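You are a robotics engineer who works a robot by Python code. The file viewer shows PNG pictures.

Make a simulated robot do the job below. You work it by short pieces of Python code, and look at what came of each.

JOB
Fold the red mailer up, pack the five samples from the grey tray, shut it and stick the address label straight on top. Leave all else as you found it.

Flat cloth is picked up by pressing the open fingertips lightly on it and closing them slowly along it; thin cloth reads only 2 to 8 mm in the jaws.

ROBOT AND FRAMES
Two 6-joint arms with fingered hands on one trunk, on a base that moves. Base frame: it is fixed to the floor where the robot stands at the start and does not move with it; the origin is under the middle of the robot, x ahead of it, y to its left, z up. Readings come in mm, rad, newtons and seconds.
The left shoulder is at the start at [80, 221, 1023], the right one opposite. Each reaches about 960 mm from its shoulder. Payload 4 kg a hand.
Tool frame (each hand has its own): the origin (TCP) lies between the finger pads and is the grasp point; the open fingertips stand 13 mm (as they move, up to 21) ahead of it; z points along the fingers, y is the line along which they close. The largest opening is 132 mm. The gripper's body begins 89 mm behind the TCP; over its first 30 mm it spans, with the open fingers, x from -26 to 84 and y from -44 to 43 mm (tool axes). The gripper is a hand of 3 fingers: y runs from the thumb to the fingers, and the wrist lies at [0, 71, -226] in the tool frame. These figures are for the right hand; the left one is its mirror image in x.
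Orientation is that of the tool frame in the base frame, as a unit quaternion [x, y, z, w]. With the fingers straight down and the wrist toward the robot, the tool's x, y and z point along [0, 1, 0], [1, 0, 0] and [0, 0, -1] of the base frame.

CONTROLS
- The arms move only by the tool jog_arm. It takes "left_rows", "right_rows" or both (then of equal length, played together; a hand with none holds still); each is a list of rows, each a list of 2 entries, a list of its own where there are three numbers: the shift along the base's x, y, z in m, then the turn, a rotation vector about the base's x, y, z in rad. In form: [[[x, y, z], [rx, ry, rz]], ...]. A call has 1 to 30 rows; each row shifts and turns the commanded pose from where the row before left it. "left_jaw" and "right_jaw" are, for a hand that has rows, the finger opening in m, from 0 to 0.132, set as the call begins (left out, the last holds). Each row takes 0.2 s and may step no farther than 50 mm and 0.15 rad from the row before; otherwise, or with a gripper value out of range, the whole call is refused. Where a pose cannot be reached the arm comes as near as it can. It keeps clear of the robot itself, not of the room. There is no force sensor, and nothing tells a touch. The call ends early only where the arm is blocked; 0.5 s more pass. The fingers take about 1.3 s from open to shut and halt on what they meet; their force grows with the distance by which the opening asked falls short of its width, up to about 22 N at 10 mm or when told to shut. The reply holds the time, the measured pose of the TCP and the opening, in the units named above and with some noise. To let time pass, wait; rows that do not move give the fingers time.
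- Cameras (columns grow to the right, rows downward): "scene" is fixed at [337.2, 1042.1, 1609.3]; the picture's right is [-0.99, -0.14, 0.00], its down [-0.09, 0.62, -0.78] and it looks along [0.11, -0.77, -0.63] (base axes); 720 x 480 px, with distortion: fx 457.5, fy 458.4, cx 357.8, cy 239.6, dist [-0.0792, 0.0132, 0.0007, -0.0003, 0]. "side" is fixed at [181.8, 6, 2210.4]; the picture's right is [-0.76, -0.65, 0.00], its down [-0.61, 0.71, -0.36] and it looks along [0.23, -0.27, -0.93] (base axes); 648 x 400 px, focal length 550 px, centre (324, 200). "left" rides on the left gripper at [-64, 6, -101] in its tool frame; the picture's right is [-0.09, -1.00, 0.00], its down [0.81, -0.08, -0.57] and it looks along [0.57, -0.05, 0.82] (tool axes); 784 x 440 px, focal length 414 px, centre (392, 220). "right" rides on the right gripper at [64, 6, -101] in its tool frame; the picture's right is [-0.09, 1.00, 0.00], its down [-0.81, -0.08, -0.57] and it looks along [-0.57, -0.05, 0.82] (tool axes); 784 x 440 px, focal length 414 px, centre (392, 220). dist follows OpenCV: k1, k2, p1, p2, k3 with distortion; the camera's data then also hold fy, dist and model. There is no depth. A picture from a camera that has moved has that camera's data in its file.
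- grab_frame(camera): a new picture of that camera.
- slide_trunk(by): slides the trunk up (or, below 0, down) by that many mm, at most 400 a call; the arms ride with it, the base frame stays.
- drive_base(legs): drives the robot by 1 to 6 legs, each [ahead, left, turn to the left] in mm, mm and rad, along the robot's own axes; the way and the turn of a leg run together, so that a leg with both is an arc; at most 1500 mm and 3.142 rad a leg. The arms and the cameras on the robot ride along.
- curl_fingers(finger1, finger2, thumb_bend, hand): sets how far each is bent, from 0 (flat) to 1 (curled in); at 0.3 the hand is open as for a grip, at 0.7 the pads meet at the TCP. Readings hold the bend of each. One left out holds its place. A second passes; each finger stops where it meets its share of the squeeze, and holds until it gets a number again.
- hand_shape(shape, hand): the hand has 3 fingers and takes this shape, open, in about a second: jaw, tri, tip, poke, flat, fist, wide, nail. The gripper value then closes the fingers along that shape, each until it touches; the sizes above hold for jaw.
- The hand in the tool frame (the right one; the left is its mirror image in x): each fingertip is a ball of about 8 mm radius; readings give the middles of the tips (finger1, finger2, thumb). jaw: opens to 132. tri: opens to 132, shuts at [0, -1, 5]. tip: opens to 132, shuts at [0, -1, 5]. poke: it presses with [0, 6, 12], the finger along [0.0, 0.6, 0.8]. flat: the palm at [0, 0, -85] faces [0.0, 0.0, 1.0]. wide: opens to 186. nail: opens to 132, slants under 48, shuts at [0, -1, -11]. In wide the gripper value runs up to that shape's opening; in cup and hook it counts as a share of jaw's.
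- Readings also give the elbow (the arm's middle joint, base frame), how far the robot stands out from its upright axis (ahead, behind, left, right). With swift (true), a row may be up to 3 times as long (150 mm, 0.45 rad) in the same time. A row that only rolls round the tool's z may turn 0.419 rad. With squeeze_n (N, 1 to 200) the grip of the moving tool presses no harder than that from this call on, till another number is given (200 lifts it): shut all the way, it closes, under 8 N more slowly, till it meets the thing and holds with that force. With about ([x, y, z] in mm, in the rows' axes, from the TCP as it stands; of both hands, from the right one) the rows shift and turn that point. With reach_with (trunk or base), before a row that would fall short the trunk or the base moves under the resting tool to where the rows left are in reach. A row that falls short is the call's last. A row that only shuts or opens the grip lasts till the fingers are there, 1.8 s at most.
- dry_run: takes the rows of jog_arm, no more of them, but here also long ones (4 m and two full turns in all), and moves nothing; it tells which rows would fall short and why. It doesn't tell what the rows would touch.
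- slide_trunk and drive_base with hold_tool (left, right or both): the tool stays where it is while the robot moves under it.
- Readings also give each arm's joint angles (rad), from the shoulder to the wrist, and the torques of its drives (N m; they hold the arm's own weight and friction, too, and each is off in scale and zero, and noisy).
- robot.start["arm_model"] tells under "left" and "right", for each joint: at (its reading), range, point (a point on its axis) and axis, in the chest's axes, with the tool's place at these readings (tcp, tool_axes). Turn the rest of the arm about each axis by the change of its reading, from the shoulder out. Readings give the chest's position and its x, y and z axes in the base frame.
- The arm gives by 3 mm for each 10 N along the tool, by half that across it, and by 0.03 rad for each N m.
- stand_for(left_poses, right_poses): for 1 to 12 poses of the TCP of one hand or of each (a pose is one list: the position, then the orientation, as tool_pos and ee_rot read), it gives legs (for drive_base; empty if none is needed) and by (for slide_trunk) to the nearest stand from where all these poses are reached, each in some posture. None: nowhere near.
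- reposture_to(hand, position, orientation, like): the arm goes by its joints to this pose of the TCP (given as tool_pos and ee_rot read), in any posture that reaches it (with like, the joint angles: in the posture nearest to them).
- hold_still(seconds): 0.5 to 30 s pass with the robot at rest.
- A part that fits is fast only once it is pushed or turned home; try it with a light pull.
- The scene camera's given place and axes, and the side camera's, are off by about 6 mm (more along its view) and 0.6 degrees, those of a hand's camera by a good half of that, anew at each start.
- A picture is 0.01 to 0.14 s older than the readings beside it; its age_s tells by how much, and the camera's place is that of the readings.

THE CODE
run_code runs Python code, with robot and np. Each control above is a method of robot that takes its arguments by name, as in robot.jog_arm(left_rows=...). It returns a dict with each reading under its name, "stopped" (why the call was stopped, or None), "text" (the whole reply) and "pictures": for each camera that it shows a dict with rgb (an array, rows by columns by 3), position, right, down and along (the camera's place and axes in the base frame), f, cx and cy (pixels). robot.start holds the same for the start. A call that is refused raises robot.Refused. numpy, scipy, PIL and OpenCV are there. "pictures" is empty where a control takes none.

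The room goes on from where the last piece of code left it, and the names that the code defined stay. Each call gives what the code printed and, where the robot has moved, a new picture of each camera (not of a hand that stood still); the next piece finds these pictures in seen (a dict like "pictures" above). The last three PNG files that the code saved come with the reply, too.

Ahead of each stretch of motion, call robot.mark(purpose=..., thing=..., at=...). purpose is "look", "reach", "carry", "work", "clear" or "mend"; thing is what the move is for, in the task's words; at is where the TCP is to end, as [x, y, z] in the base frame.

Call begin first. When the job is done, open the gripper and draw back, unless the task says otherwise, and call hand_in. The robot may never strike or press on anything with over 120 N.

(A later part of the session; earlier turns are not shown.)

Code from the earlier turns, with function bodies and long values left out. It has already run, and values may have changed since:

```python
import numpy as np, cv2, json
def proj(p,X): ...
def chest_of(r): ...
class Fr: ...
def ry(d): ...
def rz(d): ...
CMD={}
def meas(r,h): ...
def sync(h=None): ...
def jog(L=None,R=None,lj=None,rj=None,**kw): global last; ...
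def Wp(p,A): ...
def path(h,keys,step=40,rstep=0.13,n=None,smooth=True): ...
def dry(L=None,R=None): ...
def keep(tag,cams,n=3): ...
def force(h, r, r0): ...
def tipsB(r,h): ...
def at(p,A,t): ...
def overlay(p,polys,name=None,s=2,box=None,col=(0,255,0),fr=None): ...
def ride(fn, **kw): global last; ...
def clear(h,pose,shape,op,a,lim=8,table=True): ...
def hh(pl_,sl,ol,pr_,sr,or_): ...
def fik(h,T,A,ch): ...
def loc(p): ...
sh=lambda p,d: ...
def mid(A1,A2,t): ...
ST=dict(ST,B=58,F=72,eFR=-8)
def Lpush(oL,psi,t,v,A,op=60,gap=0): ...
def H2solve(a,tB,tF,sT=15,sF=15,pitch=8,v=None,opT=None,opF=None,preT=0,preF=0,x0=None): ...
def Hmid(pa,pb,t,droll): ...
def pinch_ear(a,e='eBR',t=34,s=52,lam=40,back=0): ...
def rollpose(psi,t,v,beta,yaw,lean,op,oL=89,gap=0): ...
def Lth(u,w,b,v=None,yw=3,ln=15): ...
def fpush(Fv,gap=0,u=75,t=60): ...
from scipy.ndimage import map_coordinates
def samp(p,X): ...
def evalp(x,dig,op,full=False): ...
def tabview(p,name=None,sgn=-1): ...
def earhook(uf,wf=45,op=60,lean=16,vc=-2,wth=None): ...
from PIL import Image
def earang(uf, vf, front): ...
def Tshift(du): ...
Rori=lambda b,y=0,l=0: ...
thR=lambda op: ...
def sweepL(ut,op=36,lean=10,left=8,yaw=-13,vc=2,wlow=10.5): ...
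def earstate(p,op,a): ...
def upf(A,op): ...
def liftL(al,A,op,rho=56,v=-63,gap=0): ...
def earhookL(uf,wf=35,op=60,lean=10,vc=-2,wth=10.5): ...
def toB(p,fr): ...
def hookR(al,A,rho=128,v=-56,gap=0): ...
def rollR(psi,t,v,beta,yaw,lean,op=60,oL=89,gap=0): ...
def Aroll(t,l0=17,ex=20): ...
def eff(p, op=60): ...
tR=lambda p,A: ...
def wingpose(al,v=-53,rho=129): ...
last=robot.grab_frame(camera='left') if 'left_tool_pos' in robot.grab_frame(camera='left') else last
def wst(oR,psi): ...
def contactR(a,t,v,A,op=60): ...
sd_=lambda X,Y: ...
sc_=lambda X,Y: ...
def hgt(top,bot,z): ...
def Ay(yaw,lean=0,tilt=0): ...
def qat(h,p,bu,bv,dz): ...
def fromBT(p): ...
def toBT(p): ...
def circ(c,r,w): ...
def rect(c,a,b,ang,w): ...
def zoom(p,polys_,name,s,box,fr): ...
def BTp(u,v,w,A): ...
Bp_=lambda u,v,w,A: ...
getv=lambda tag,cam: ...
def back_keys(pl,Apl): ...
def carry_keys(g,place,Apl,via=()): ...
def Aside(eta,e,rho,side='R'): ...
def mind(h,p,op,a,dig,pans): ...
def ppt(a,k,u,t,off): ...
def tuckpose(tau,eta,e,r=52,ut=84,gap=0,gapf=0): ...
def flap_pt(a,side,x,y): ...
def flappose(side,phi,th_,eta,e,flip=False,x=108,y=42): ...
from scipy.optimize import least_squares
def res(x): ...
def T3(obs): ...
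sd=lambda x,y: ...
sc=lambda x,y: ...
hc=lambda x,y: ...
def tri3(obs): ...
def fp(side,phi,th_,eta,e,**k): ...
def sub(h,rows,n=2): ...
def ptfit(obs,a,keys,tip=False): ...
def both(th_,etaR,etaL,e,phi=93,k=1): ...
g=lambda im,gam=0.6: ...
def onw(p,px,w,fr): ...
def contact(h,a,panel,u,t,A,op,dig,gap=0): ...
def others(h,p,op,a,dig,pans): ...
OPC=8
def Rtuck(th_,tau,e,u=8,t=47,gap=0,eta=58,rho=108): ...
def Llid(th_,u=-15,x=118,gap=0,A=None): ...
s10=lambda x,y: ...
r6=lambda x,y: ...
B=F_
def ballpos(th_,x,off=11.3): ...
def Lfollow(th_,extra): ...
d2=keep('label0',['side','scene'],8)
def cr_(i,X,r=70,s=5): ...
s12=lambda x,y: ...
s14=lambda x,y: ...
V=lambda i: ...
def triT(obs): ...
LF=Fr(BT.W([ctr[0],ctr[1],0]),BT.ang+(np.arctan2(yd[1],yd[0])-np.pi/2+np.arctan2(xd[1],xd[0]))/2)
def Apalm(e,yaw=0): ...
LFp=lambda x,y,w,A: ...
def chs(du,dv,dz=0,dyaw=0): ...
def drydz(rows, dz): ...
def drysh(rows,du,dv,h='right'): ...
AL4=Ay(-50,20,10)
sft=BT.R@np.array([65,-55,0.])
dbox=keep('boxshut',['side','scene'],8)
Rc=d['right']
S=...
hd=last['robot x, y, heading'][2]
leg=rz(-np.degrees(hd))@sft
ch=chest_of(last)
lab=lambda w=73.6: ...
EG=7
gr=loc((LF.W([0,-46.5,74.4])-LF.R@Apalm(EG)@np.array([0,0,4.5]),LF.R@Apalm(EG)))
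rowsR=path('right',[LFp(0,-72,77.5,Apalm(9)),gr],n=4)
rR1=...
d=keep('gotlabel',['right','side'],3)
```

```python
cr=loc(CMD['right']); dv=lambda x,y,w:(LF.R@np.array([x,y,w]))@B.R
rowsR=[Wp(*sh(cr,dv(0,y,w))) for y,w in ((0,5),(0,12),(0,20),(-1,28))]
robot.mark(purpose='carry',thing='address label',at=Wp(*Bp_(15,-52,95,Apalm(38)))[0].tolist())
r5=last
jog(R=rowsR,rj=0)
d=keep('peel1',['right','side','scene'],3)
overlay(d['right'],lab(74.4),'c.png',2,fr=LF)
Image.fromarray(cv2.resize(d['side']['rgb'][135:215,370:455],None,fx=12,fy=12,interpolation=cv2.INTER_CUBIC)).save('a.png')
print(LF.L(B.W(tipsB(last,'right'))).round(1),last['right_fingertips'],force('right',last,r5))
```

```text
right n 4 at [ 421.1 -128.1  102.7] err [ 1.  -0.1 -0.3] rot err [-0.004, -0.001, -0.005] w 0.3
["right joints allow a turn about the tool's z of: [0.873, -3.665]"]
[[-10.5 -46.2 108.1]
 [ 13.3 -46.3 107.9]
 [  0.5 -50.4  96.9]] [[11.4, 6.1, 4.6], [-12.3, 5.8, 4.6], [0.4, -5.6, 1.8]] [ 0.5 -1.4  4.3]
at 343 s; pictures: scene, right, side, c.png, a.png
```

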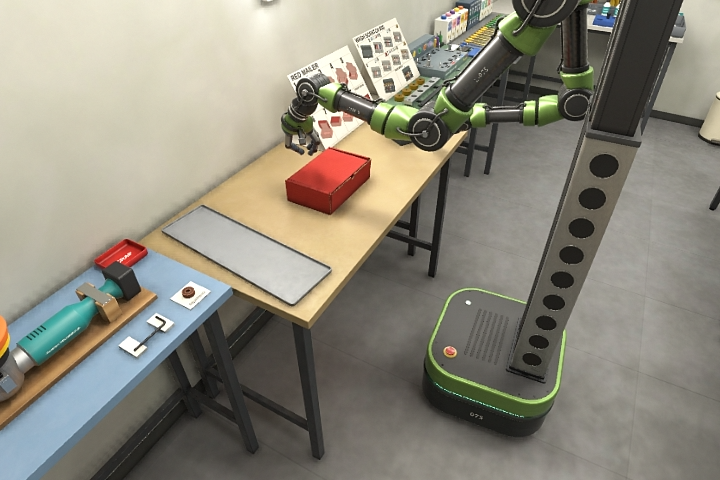

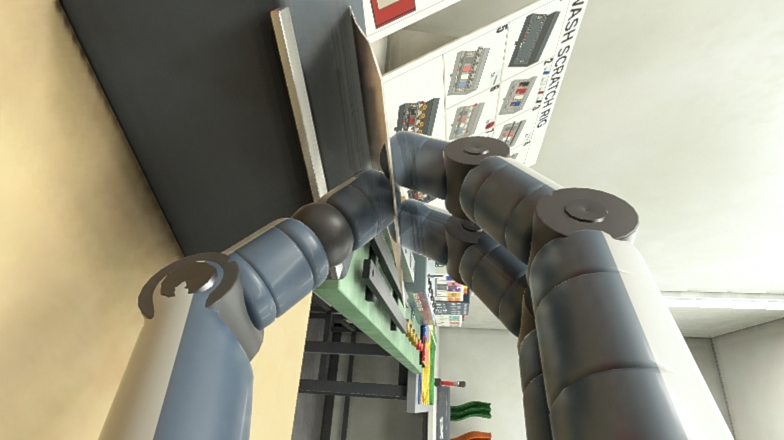

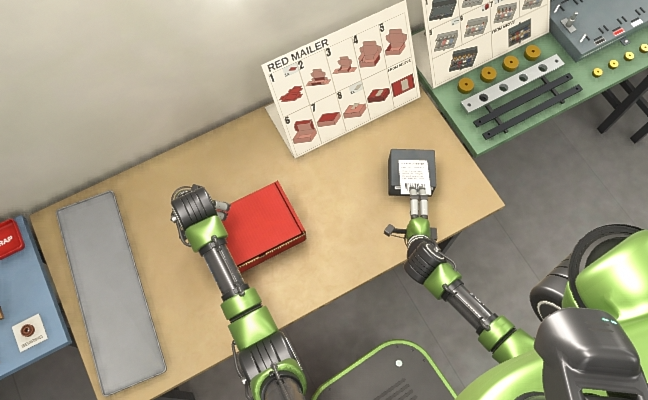

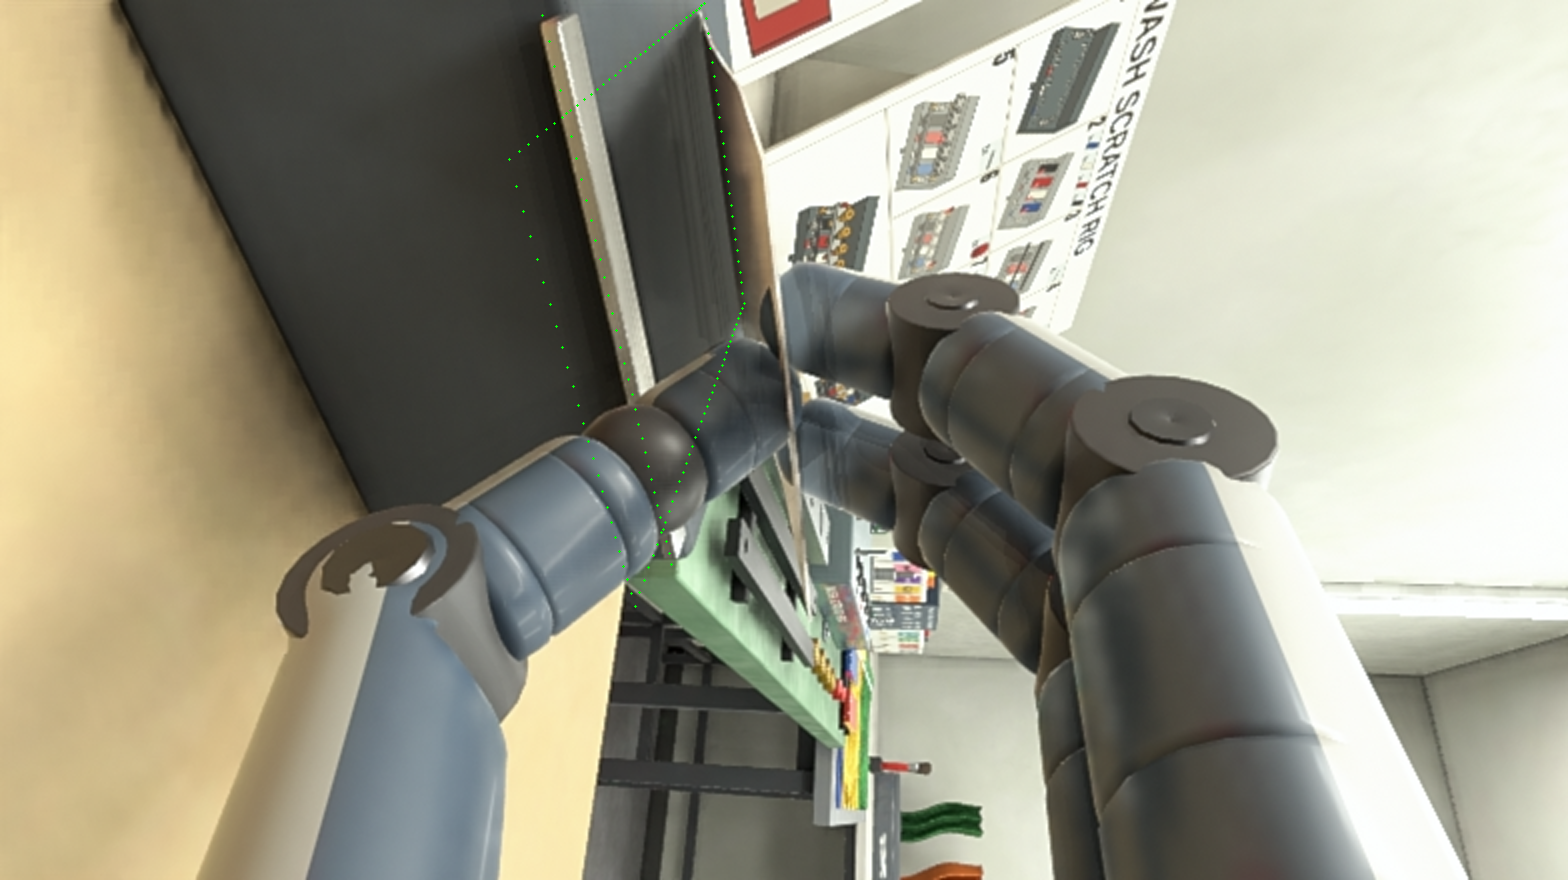

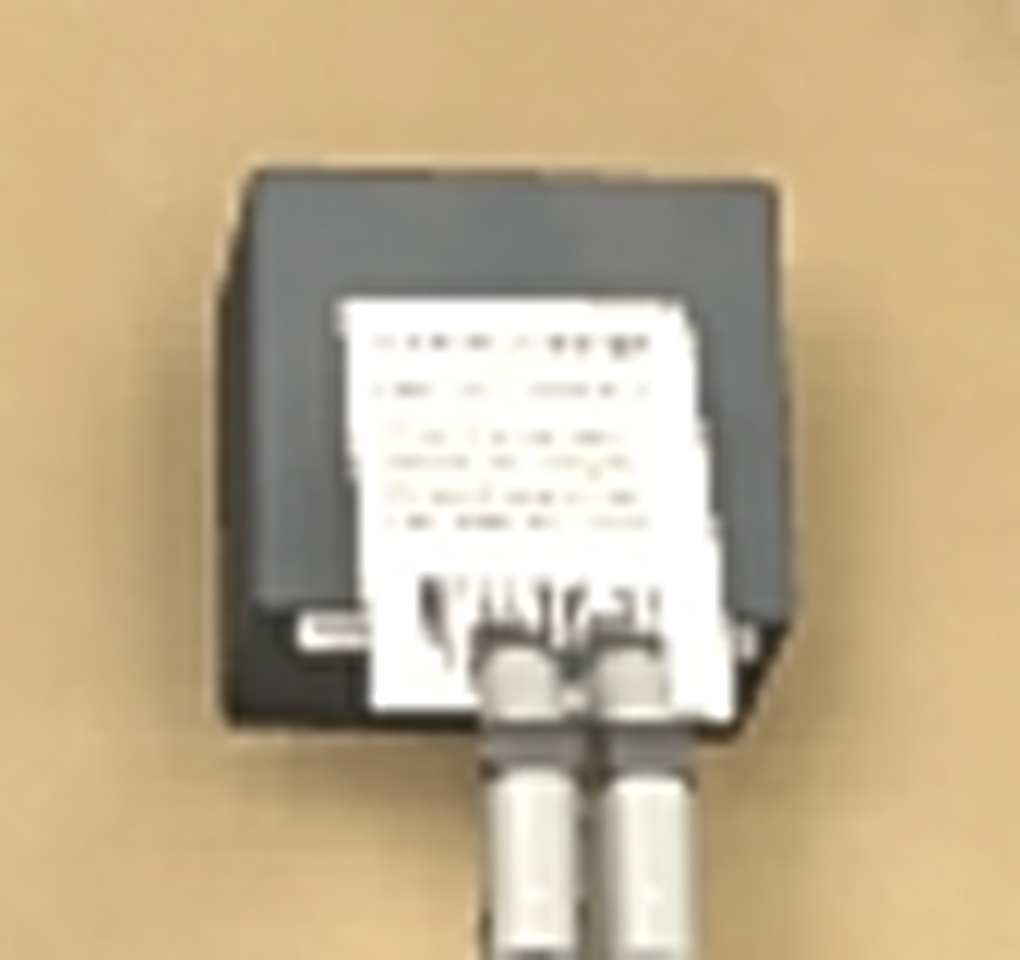

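```python
def edgefit(p,fr,P0,P1,n,feat,span=9,N=60):
    # offsets along n (mm) of the strongest step of feat, along the line P0-P1
    P0,P1,n=map(lambda x:np.array(x,float),(P0,P1,n)); ts=np.linspace(0,1,N); ss=np.arange(-span,span+.01,0.25); out=[]
    for t in ts:
        X=P0+(P1-P0)*t+ss[:,None]*n; px=proj(p,fr.W(X)); v=map_coordinates(feat,px[:,::-1].T,order=3,mode='nearest')
        gr_=-np.gradient(v); k=gr_.argmax(); w=np.clip(gr_-0.5*gr_[k],0,None)*(abs(ss-ss[k])<4); out.append((w*ss).sum()/w.sum())
    out=np.array(out); L=np.linalg.norm(P1-P0); s=(ts-.5)*L; c=np.polyfit(s,out,1); r=out-np.polyval(c,s); ok=abs(r)<2.5*r.std(); c=np.polyfit(s[ok],out[ok],1)
    return round(c[1],2),round(np.degrees(c[0]),2),round(r.std(),2)
Sb=dbox['side']; f=Sb['rgb'].astype(float); red=-(f[...,1]+f[...,2])
print('back',edgefit(Sb,B,(-105,80.3,77),(105,80.3,77),(0,1,0),red))
print('front bottom',edgefit(Sb,B,(-110,-80.3,0),(110,-80.3,0),(0,-1,0),red))
print('right',edgefit(Sb,B,(124.7,-65,77),(124.7,70,77),(1,0,0),red))
print('left',edgefit(Sb,B,(-124.7,-65,77),(-124.7,70,77),(-1,0,0),red))
cr=loc(CMD['right'])
hov=at([15,-47,140],Apalm(12),[0,0,4.5])
kR=[(cr[0]+dv(-8,-6,34),cr[1]),(np.array([330,-120,160.]),mid(cr[1],hov[1],0.25)),(np.array([150,-75,160.]),mid(cr[1],hov[1],0.72)),hov]
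rowsR=path('right',kR,step=30,rstep=0.1)
print(len(rowsR),hh(loc(CMD['left']),'jaw',OPC,hov,'jaw',1),fik('right',*rowsR[-1],ch)[0].round()); dry(R=rowsR)
for e,h in ((12,45),(12,40),(18,33),(24,26),(30,21),(34,19.5)):
    p=at([15,-46,74+h],Apalm(e),[0,0,4.5]); print(e,h,clear('right',p,'jaw',0,ST,12))
```

```text
back (np.float64(-1.14), np.float64(-0.36), np.float64(0.22))
front bottom (np.float64(-1.15), np.float64(0.28), np.float64(0.21))
right (np.float64(-6.68), np.float64(2.77), np.float64(2.69))
left (np.float64(-6.98), np.float64(-0.29), np.float64(1.35))
15 (69, 'f1d', 'f1T') [-46.   8.  81. -31. -67.  58.]
dry: every row is in reach
12 45 {'thm/F-': 9, 'thm/F+': 11}
12 40 {'thm/F-': 4, 'thm/F+': 6, 'thm/lid-': 10, 'thm/tuck-': 11}
18 33 {'thm/F-': 3, 'thm/F+': 3, 'thm/lid-': 8, 'thd/lid-': 10, 'thm/tuck-': 9}
24 26 {'thm/F-': 0, 'thm/F+': 2, 'thd/F+': 9, 'thm/lid-': 4, 'thd/lid-': 5, 'thT/lid-': 10, 'thm/tuck-': 5, 'thd/tuck+': 7}
30 21 {'thm/F-': 0, 'thm/F+': 0, 'thd/F+': 7, 'thm/lid-': 3, 'thd/lid-': 3, 'thT/lid-': 6, 'thm/tuck-': 4, 'thd/tuck+': 5}
34 19.5 {'thm/F-': 1, 'thm/F+': 1, 'thd/F+': 6, 'thm/lid-': 4, 'thd/lid-': 3, 'thT/lid-': 5, 'thm/tuck-': 5, 'thd/tuck+': 5}
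at 343 s; pictures: scene, side
```

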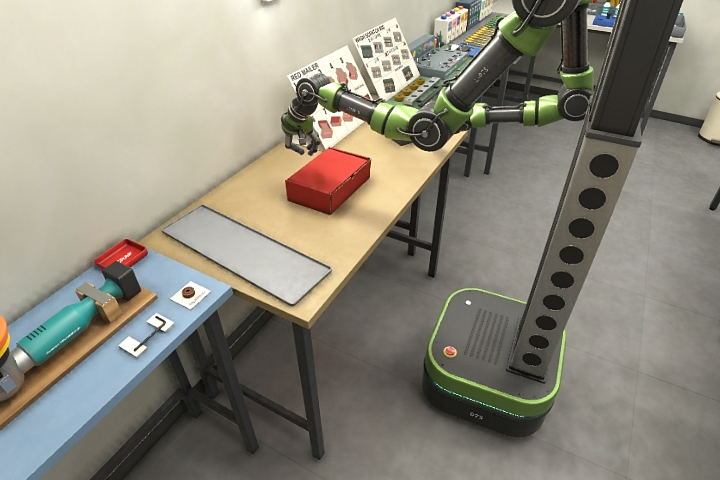

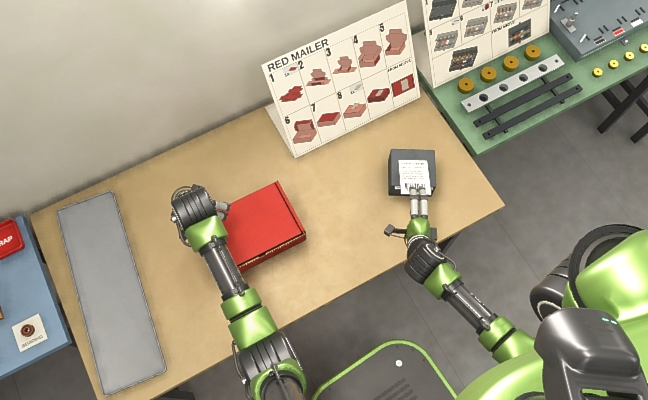

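```python
B=Fr(B.W([0,0,0]),B.ang+np.radians(-0.32))
cr=loc(CMD['right'])
hov=at([15,-46,152],Apalm(11),[0,0,4.5])
kR=[(cr[0]+dv(-6,-4,36),cr[1]),(np.array([340,-120,168.]),mid(cr[1],hov[1],0.22)),(np.array([150,-72,170.]),mid(cr[1],hov[1],0.72)),hov]
rowsR=path('right',kR,step=30,rstep=0.1)
if dry(R=rowsR):
    jog(R=rowsR,rj=0)
    d=keep('hovlabel',['right','left','side','scene'],5)
    Image.fromarray(cv2.resize(d['side']['rgb'][165:285,200:330],None,fx=9,fy=9,interpolation=cv2.INTER_CUBIC)).save('a.png')
    Image.fromarray(cv2.resize(g(d['scene']['rgb'][120:220,275:385],0.8),None,fx=10,fy=10,interpolation=cv2.INTER_CUBIC)).save('b.png')
    Image.fromarray(np.vstack([d['left']['rgb'],d['right']['rgb']])).save('c.png')
    print(last['right_fingertips'])
```

```text
dry: every row is in reach
right n 16 at [ 17.3 -51.7 151.5] err [ 2.3 -1.2 -1.4] rot err [-0.004, -0.001, -0.006] w 0.3
["right joints allow a turn about the tool's z of: [1.222, -4.538]"]
[[12.3, 5.4, 5.1], [-12.3, 5.8, 4.6], [0.3, -5.9, 2.0]]
at 347 s; pictures: scene, right, side, a.png, b.png, c.png
```

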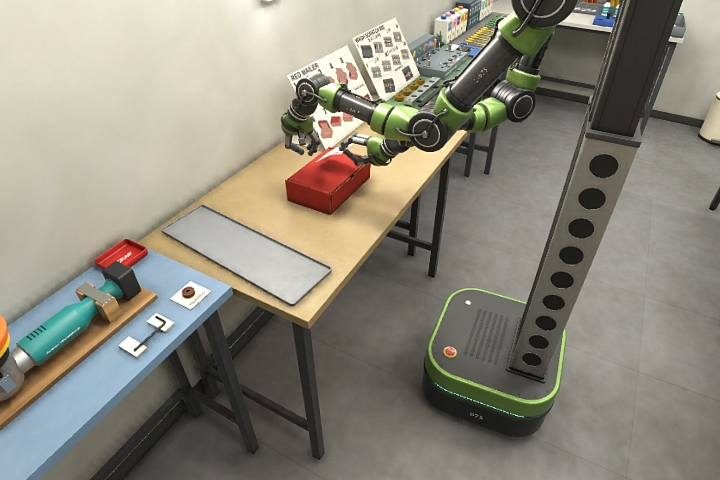

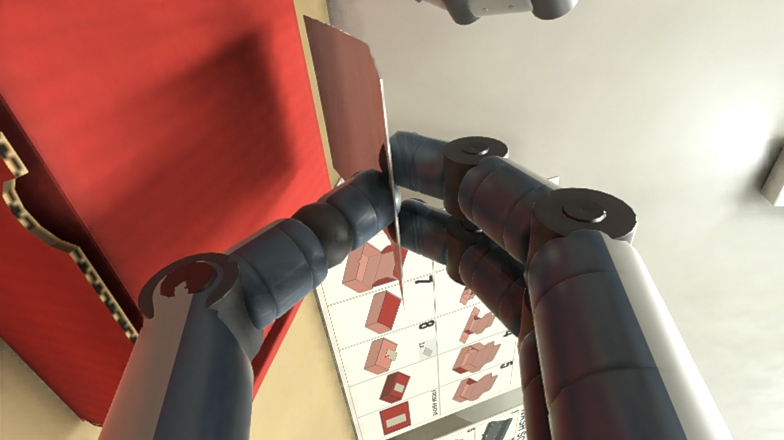

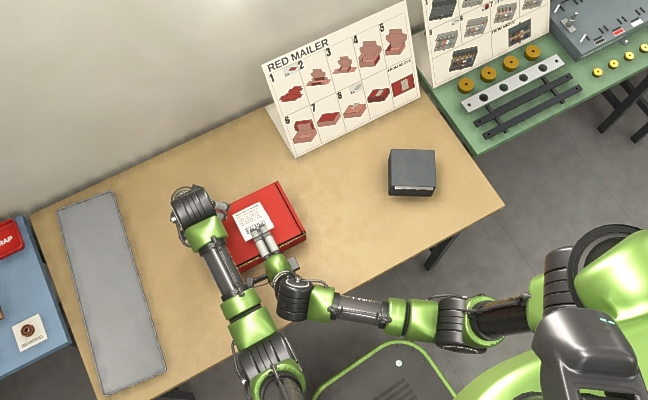

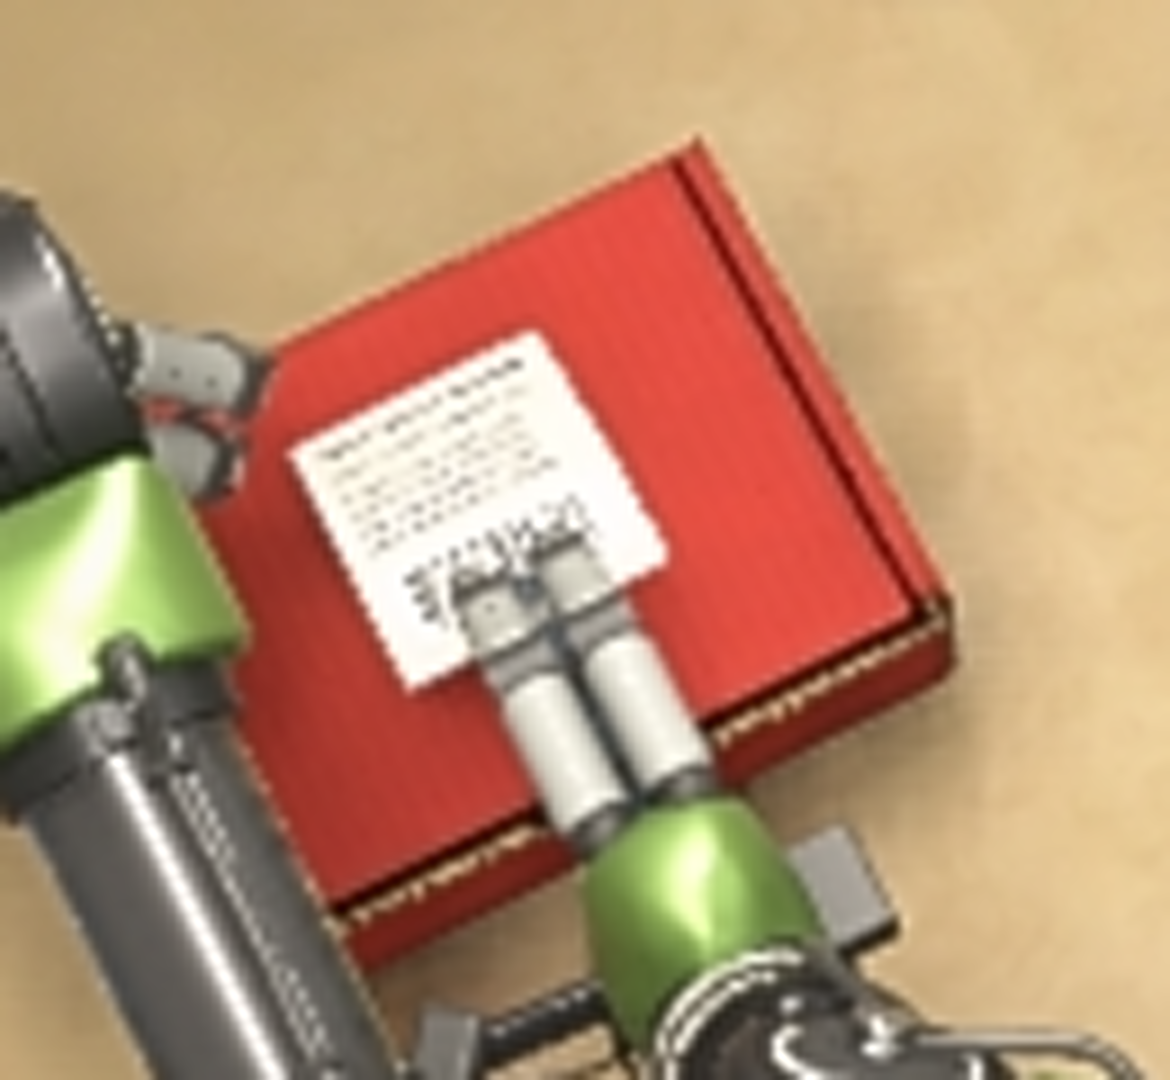

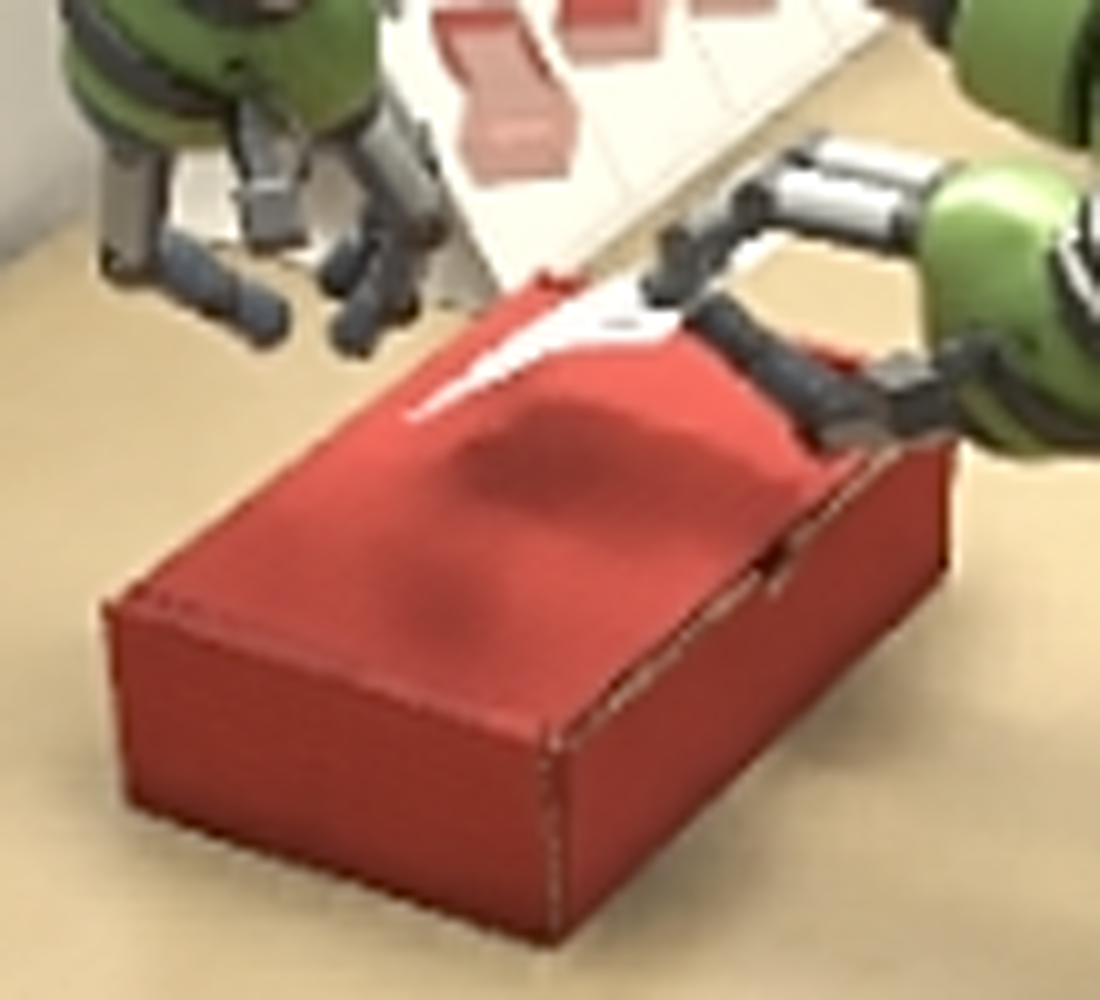

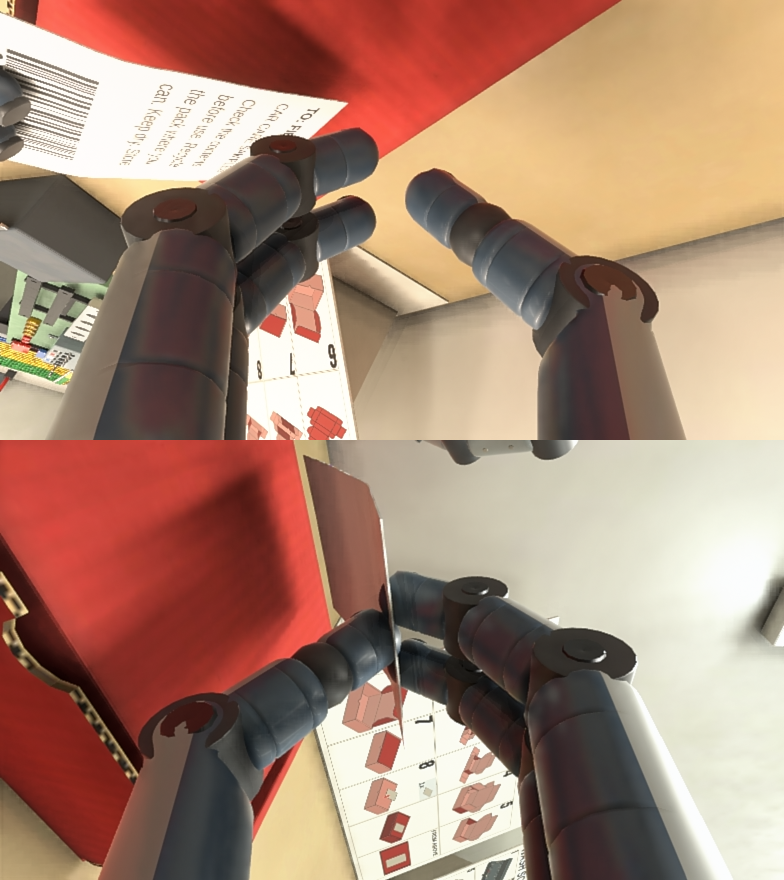

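```python
S,C,Lc,Rc=d['side'],d['scene'],d['left'],d['right']
s9=lambda x,y:(200+(x+0.5)/9-0.5,165+(y+0.5)/9-0.5); c10=lambda x,y:(275+(x+0.5)/10-0.5,120+(y+0.5)/10-0.5)
P={}
for k,obs in dict(TL=[(S,s9(289,453)),(Rc,(304,15)),(Lc,(348,102)),(C,c10(403,422))],TR=[(S,s9(537,330)),(Rc,(342,177))],BL=[(S,s9(408,692)),(Rc,(382,79))],BR=[(S,s9(669,556)),(Rc,(402,298))]).items():
    P[k],e=tri3(obs); print(k,P[k],e)
for a_,b_ in (('TL','TR'),('BL','BR'),('BL','TL'),('BR','TR')):
    v=P[b_]-P[a_]; print(a_,b_,v.round(1),np.linalg.norm(v).round(1),np.degrees(np.arctan2(v[1],v[0])).round(2))
wh=S['rgb'].astype(float)[...,2]
print('far edge',edgefit(S,B,P['TL']*.9+P['TR']*.1,P['TL']*.1+P['TR']*.9,(0,1,0),wh,5))
print(tipsB(last,'right'))
Image.fromarray(cv2.resize(g(Rc['rgb'][0:320,270:450],0.7),None,fx=4,fy=4,interpolation=cv2.INTER_CUBIC)).save('a.png')
```

```text
TL [-20.   40.6  97.1] [ 0.8 -0.9 -0.3 -0.5 -0.4  0.1 -0.5  0.2]
TR [ 58.3  34.3 103.7] [ 1.9  0.3  0.1 -0.8]
BL [-21.  -60.3 155. ] [ 1.1 -0.1  0.  -0.2]
BR [ 53.2 -55.6 152.6] [-0.7 -0.3 -0.1  0.2]
TL TR [78.3 -6.3  6.6] 78.8 -4.6
BL BR [74.2  4.7 -2.4] 74.4 3.62
BL TL [  1.  100.9 -57.9] 116.3 89.43
BR TR [  5.1  89.9 -48.9] 102.5 86.75
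far edge (np.float64(1.95), np.float64(3.22), np.float64(0.21))
[[  5.  -45.5 155.8]
 [ 29.6 -46.1 156.3]
 [ 17.  -50.8 145.3]]
at 347 s; pictures: a.png
```

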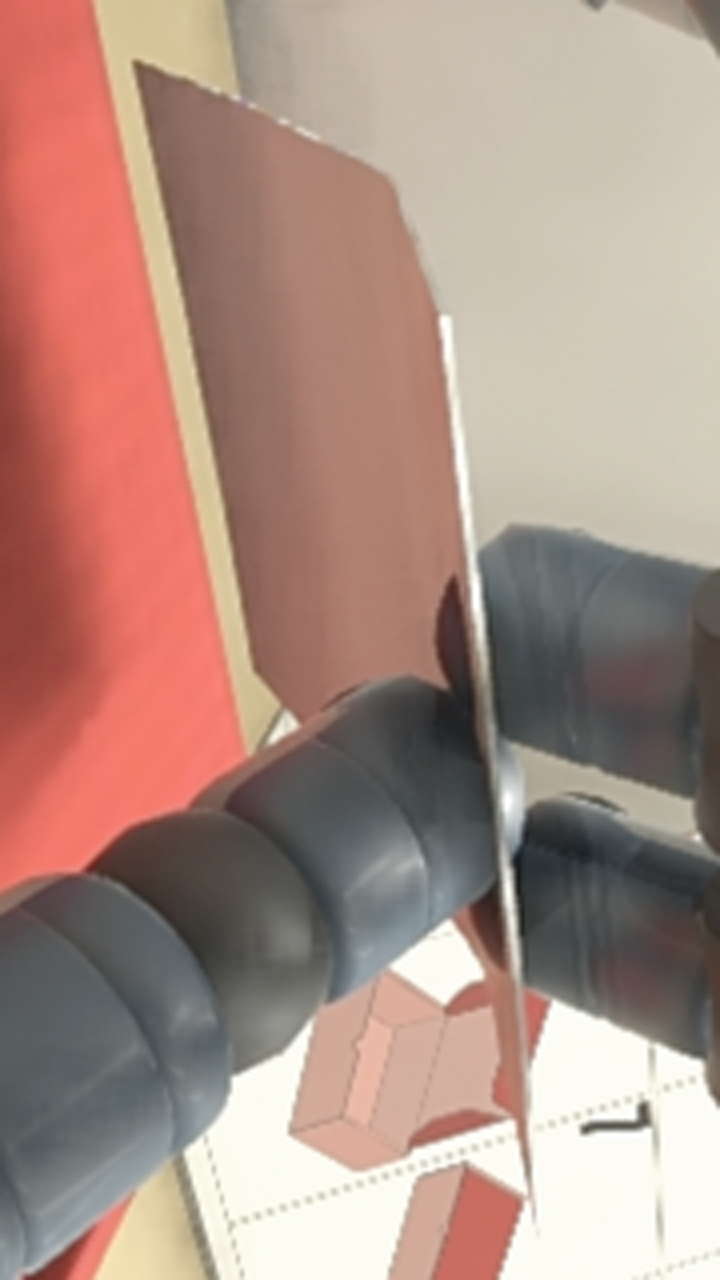

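```python
def lab_pts(x,ts):
    c=np.array(x[:3]); Rm=rz(x[3])@ry(x[4]); s=np.linspace(0,115,116); ang=np.radians(x[5]+x[6]*(1-(1-np.clip((s-22)/93,0,1))**2.5))
    yy=np.r_[0,np.cumsum(np.cos(ang[:-1]))]; zz=np.r_[0,np.cumsum(-np.sin(ang[:-1]))]
    return np.array([c+Rm@np.array([u,np.interp(t,s,yy),np.interp(t,s,zz)]) for u,t in ts])
CN=dict(TL=(-38,115),TR=(38,115),BL=(-38,0),BR=(38,0))
def labfit(obs,x0):
    f=lambda x:np.concatenate([(proj(p,B.W(lab_pts(x,[CN[k]])))[0]-px)*(1 if p['cam'] in('side','scene') else 0.4) for p,k,px in obs])
    r=least_squares(f,x0,loss='soft_l1'); print(r.x.round(2)); print([(p['cam'][:2]+k,e.round(1).tolist()) for (p,k,_),e in zip(obs,r.fun.reshape(-1,2))]); return r.x
obs=[(S,'TL',s9(289,453)),(Rc,'TL',(303.5,15)),(Lc,'TL',(348,102)),(C,'TL',c10(403,422)),(S,'TR',s9(537,330)),(Rc,'TR',(333.4,166.6)),(S,'BL',s9(408,692)),(Rc,'BL',(381,78.5)),(S,'BR',s9(669,556)),(Rc,'BR',(404,308))]
xl=labfit(obs,[16,-58,154,0,0,12,25])
Pc={k:lab_pts(xl,[CN[k]])[0] for k in CN}; print({k:v.round(1) for k,v in Pc.items()})
print('far',edgefit(S,B,*lab_pts(xl,[(-32,115),(32,115)]),(0,1,0),wh,5),'near L',edgefit(S,B,*lab_pts(xl,[(-35,0),(-24,0)]),(0,-1,0),wh,4),'near R',edgefit(S,B,*lab_pts(xl,[(28,0),(36,0)]),(0,-1,0),wh,4))
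for u in (-38,38):
    print(u,[edgefit(S,B,*lab_pts(xl,[(u,t),(u,t+20)]),(np.sign(u),0,0),wh,4,20)[0] for t in (3,25,47,69,91)])
```

```text
[ 17.54 -57.8  153.89  -0.25   0.23  14.9   26.46]
[('siTL', [0.8, -0.8]), ('riTL', [0.0, -0.7]), ('leTL', [-0.5, -0.1]), ('scTL', [-0.5, 0.2]), ('siTR', [0.3, -0.2]), ('riTR', [-0.2, -0.3]), ('siBL', [0.9, -1.1]), ('riBL', [-0.2, -0.4]), ('siBR', [0.6, -0.1]), ('riBR', [0.2, 0.3])]
{'TL': array([-20.3,  40.3,  97.3]), 'TR': array([55.7, 40. , 97. ]), 'BL': array([-20.5, -57.6, 154. ]), 'BR': array([ 55.5, -58. , 153.7])}
far (np.float64(0.53), np.float64(0.92), np.float64(0.21)) near L (np.float64(1.05), np.float64(-0.9), np.float64(0.14)) near R (np.float64(0.52), np.float64(-4.48), np.float64(0.24))
-38 [np.float64(2.82), np.float64(2.85), np.float64(2.81), np.float64(2.64), np.float64(2.54)]
38 [np.float64(-1.14), np.float64(-1.17), np.float64(-1.35), np.float64(-1.42), np.float64(-1.36)]
at 347 s; pictures: none, as the robot has not moved
```

```python
Tm,Am=loc(meas(last,'right')); cr=loc(CMD['right']); PIN=np.array([0,0,3.5])
pm=Tm+Am@PIN; pc=cr[0]+cr[1]@PIN; off=pc-pm; print(pm.round(1),off.round(1))
LAY=[(-31,140,11),(-29.5,130,11),(-33,123,13),(-36.5,116,17),(-39.5,108,23),(-41.5,101.5,29),(-42.5,97,34)]
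poses=[at(np.array([pm[0]-1,v,w])+off*[1,1,0.5],Apalm(e),PIN) for v,w,e in LAY]
for (v,w,e),p in zip(LAY,poses):
    print(v,w,e,round(np.hypot(59-v,w-76.4),1),clear('right',at([16,v,w],Apalm(e),PIN),'jaw',0,ST,10),hh(loc(CMD['left']),'jaw',OPC,p,'jaw',0)[0])
rowsR=[Wp(*p) for p in poses]
if dry(R=rowsR):
    robot.mark(purpose='carry',thing='address label',at=rowsR[-1][0].tolist())
    jog(R=rowsR,rj=0)
    d=keep('laid',['right','left','side','scene'],5)
    Image.fromarray(cv2.resize(d['side']['rgb'][165:285,200:330],None,fx=9,fy=9,interpolation=cv2.INTER_CUBIC)).save('a.png')
    Image.fromarray(cv2.resize(g(d['scene']['rgb'][120:220,275:385],0.8),None,fx=10,fy=10,interpolation=cv2.INTER_CUBIC)).save('b.png')
    Image.fromarray(np.vstack([d['left']['rgb'],d['right']['rgb']])).save('c.png')
    print(tipsB(last,'right'))
```

```text
[ 17.3 -48.2 150.8] [-2.3  1.2  1.4]
-31 140 11 110.2 {} 54
-29.5 130 11 103.5 {} 55
-33 123 13 103.1 {} 60
-36.5 116 17 103.4 {'thm/F-': 8, 'thm/F+': 9} 65
-39.5 108 23 103.4 {'thm/F-': 6, 'thm/F+': 8} 69
-41.5 101.5 29 103.6 {'thm/F-': 5, 'thm/F+': 5, 'thm/lid-': 8, 'thd/lid-': 8, 'thm/tuck-': 9, 'thm/tuck+': 9} 70
-42.5 97 34 103.6 {'thm/F-': 5, 'thm/F+': 4, 'thm/lid-': 6, 'thd/lid-': 6, 'thT/lid-': 8, 'thm/tuck-': 9, 'thm/tuck+': 7, 'thd/tuck+': 9} 71
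dry: every row is in reach
right n 7 at [ 14.4 -45.   97.7] err [ 0.4 -0.9 -2. ] rot err [0.002, 0.0, -0.009] w 0.3
["right joints allow a turn about the tool's z of: [1.745, -4.014]"]
[[  2.2 -37.7  99.3]
 [ 26.8 -38.1  99.9]
 [ 14.1 -46.7  91.7]]
at 349 s; pictures: scene, right, side, a.png, b.png, c.png
```

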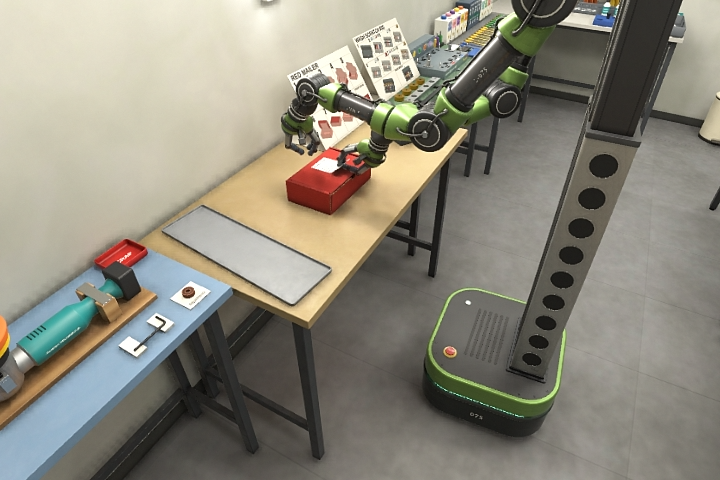

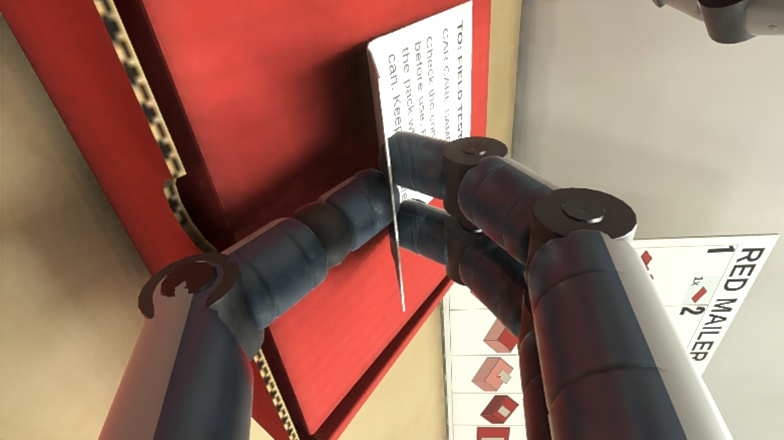

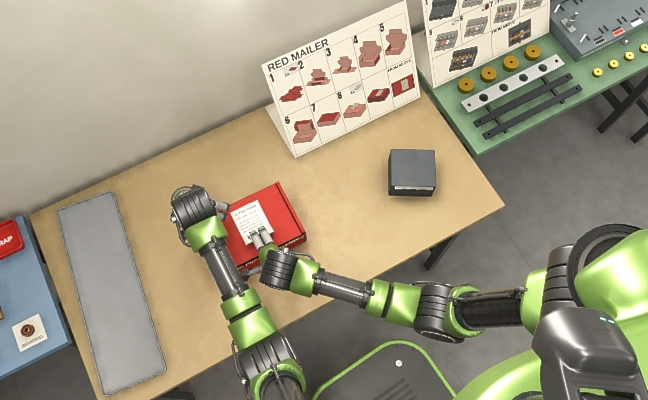

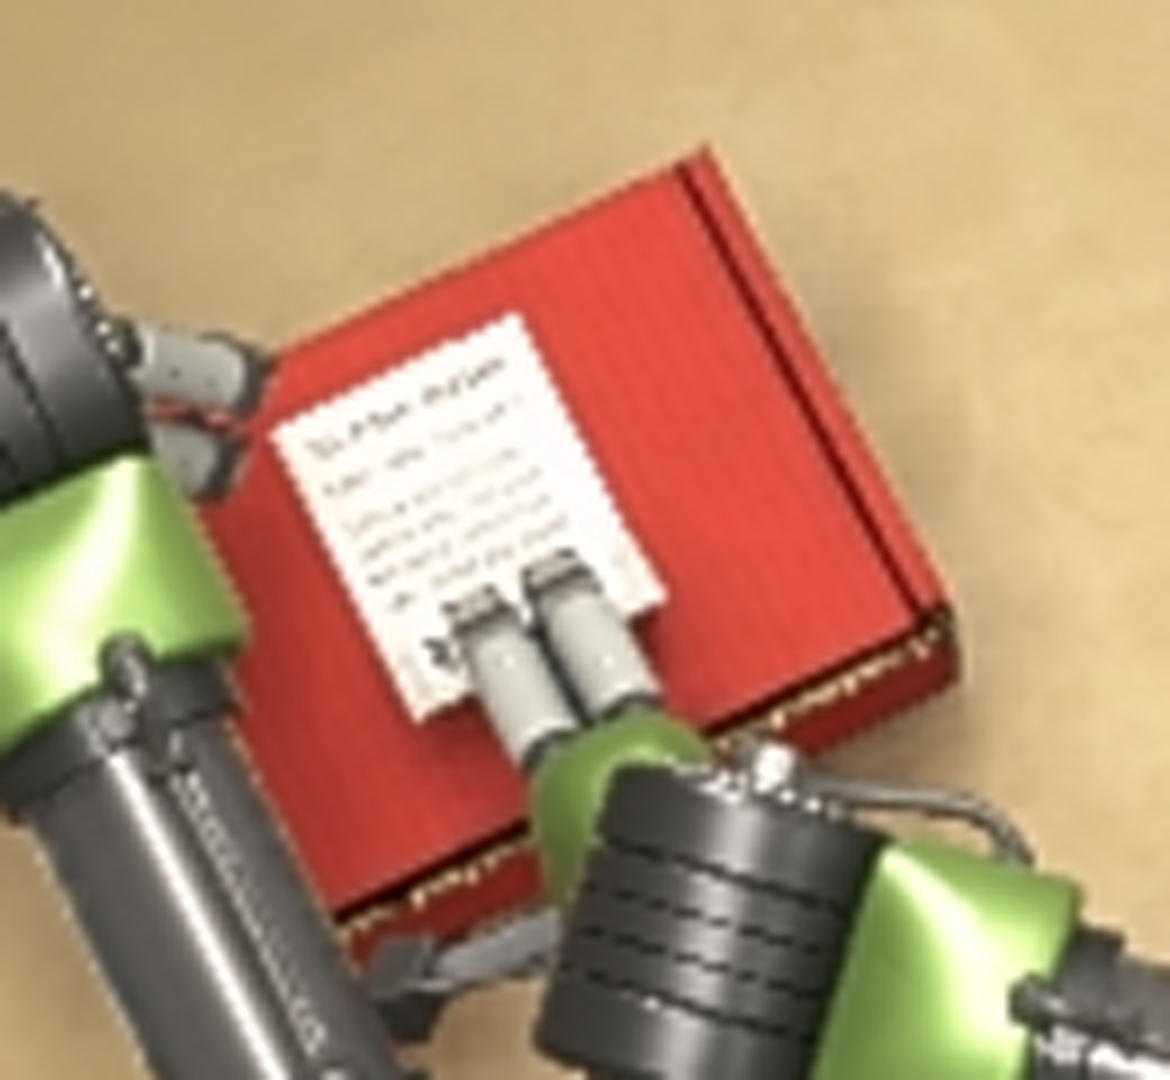

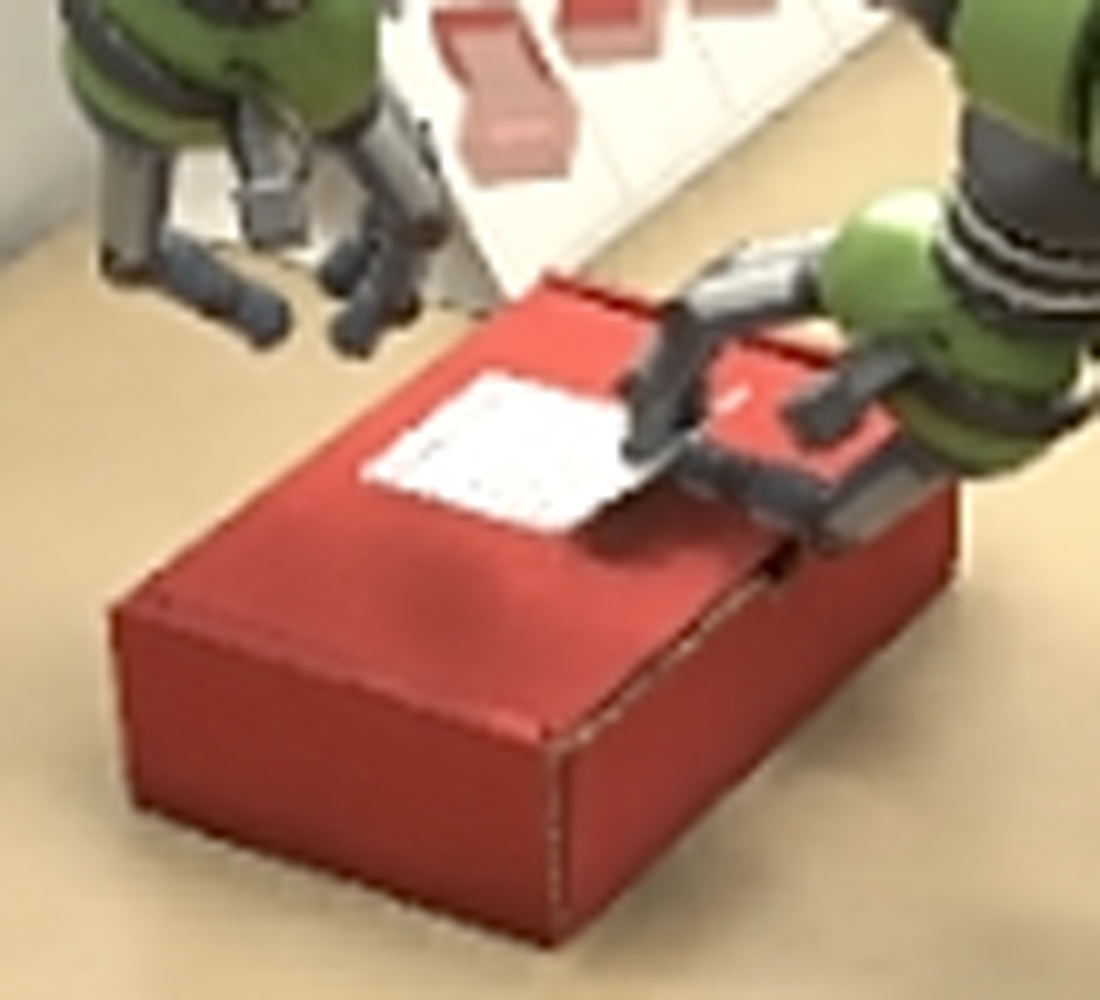

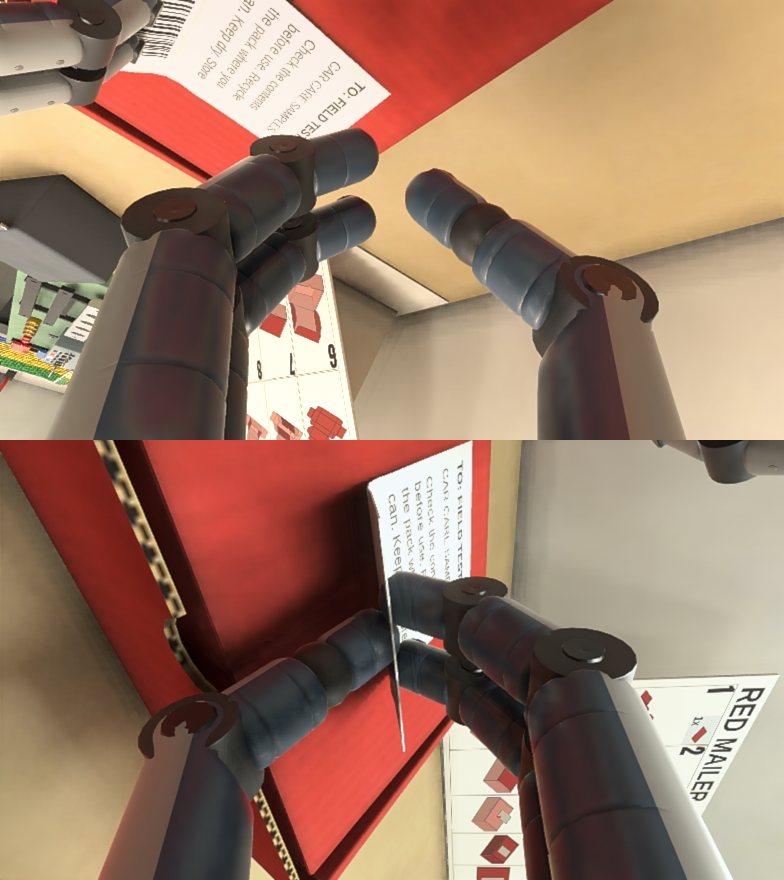

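```python
S,C,Lc,Rc=d['side'],d['scene'],d['left'],d['right']
f=S['rgb'].astype(float); red=-(f[...,1]+f[...,2]); wh=f[...,2]
print('box back',edgefit(S,B,(-5,77,77),(110,77,77),(0,1,0),red,6))
print('label far',edgefit(S,B,(-17,57,76.5),(46,57,76.5),(0,1,0),wh,6),'left',edgefit(S,B,(-24,-8,75),(-24,52,76.5),(-1,0,0),wh,6),'right',edgefit(S,B,(53,-8,75),(53,52,76.5),(1,0,0),wh,6))
f=Lc['rgb'].astype(float); red=-(f[...,1]+f[...,2]); wh=f[...,2]
print('L cam: box back',edgefit(Lc,B,(-70,77,77),(-15,77,77),(0,1,0),red,6),'label far',edgefit(Lc,B,(-20,57,76.7),(10,57,76.7),(0,1,0),wh,6),'left',edgefit(Lc,B,(-24,15,75.5),(-24,52,76.5),(-1,0,0),wh,6),'right',edgefit(Lc,B,(53,-5,75),(53,35,76),(1,0,0),wh,6))
print(tri3([(S,s9(270,436)),(Lc,(391,94)),(C,c10(358,472)),(Rc,(472,0))]))
```

```text
box back (np.float64(-0.48), np.float64(-0.3), np.float64(0.24))
label far (np.float64(-0.63), np.float64(-0.32), np.float64(0.37)) left (np.float64(0.86), np.float64(-0.09), np.float64(0.17)) right (np.float64(-0.26), np.float64(0.62), np.float64(0.21))
L cam: box back (np.float64(1.86), np.float64(-0.48), np.float64(0.03)) label far (np.float64(0.0), np.float64(-0.39), np.float64(0.06)) left (np.float64(-2.36), np.float64(0.75), np.float64(0.06)) right (np.float64(3.48), np.float64(-3.95), np.float64(1.74))
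(array([-21.7,  57.2,  75.7]), array([ 0.9, -1.3, -0.1, -0.6, -0.2,  0.1,  0.3, -0.2]))
at 349 s; pictures: none, as the robot has not moved
```

```python
B=Fr(B.W([0,-2,0]),B.ang+np.radians(-0.2)); ST.update(lid=92)
cl,cr=loc(CMD['left']),loc(CMD['right'])
l1=Llid(92,u=15,x=33,A=AL4,gap=-3.5); print(l1[0].round(1),clear('left',l1,'jaw',OPC,ST,8),hh(l1,'jaw',OPC,cr,'jaw',10))
rowsL=path('left',[(l1[0]+[-16,2,36],AL4),(l1[0]+[0,0,9],AL4)],n=4)+[Wp(*l1)]
if dry(L=rowsL):
    robot.mark(purpose='work',thing='address label: press it on',at=rowsL[-1][0].tolist())
    jog(L=rowsL); print(tipsB(last,'left'))
    rowsR=[Wp(*sh(cr,x)) for x in ([0,0,2],[0,-1,3],[0,-9,3],[0,-20,4],[0,-30,8])]
    print([clear('right',loc(p),'jaw',10,ST,6) for p in rowsR])
    robot.mark(purpose='clear',thing='address label',at=rowsR[-1][0].tolist())
    jog(R=rowsR,rj=10)
    d=keep('let',['right','left','side','scene'],5)
    Image.fromarray(cv2.resize(g(d['scene']['rgb'][120:220,275:385],0.8),None,fx=10,fy=10,interpolation=cv2.INTER_CUBIC)).save('b.png')
    Image.fromarray(cv2.resize(d['right']['rgb'],None,fx=2,fy=2,interpolation=cv2.INTER_CUBIC)).save('c.png')
```

```text
[14.7 63.2 88.2] {'thd/B+': 3, 'thT/B+': 0, 'f1d/lid-': 3, 'f1T/lid-': -2, 'f2T/lid-': 5, 'thd/lid-': 2, 'thT/lid-': -2} (45, 'f1m', 'f1d')
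dry: left hand would fall short: row 3, 4, 5 (row 3: the arm would meet the other arm; short by 8.0 mm and 0.0 rad; the last pose is in reach with the trunk moved by -100.0 mm; with reach_with the robot looks for a place from which the rows are in reach)
left fingertips at the last pose, as now bent (base frame): [[652.0, -231.0, 883.0], [660.0, -252.0, 891.0], [681.0, -234.0, 884.0]]
at 349 s; pictures: scene, side
```

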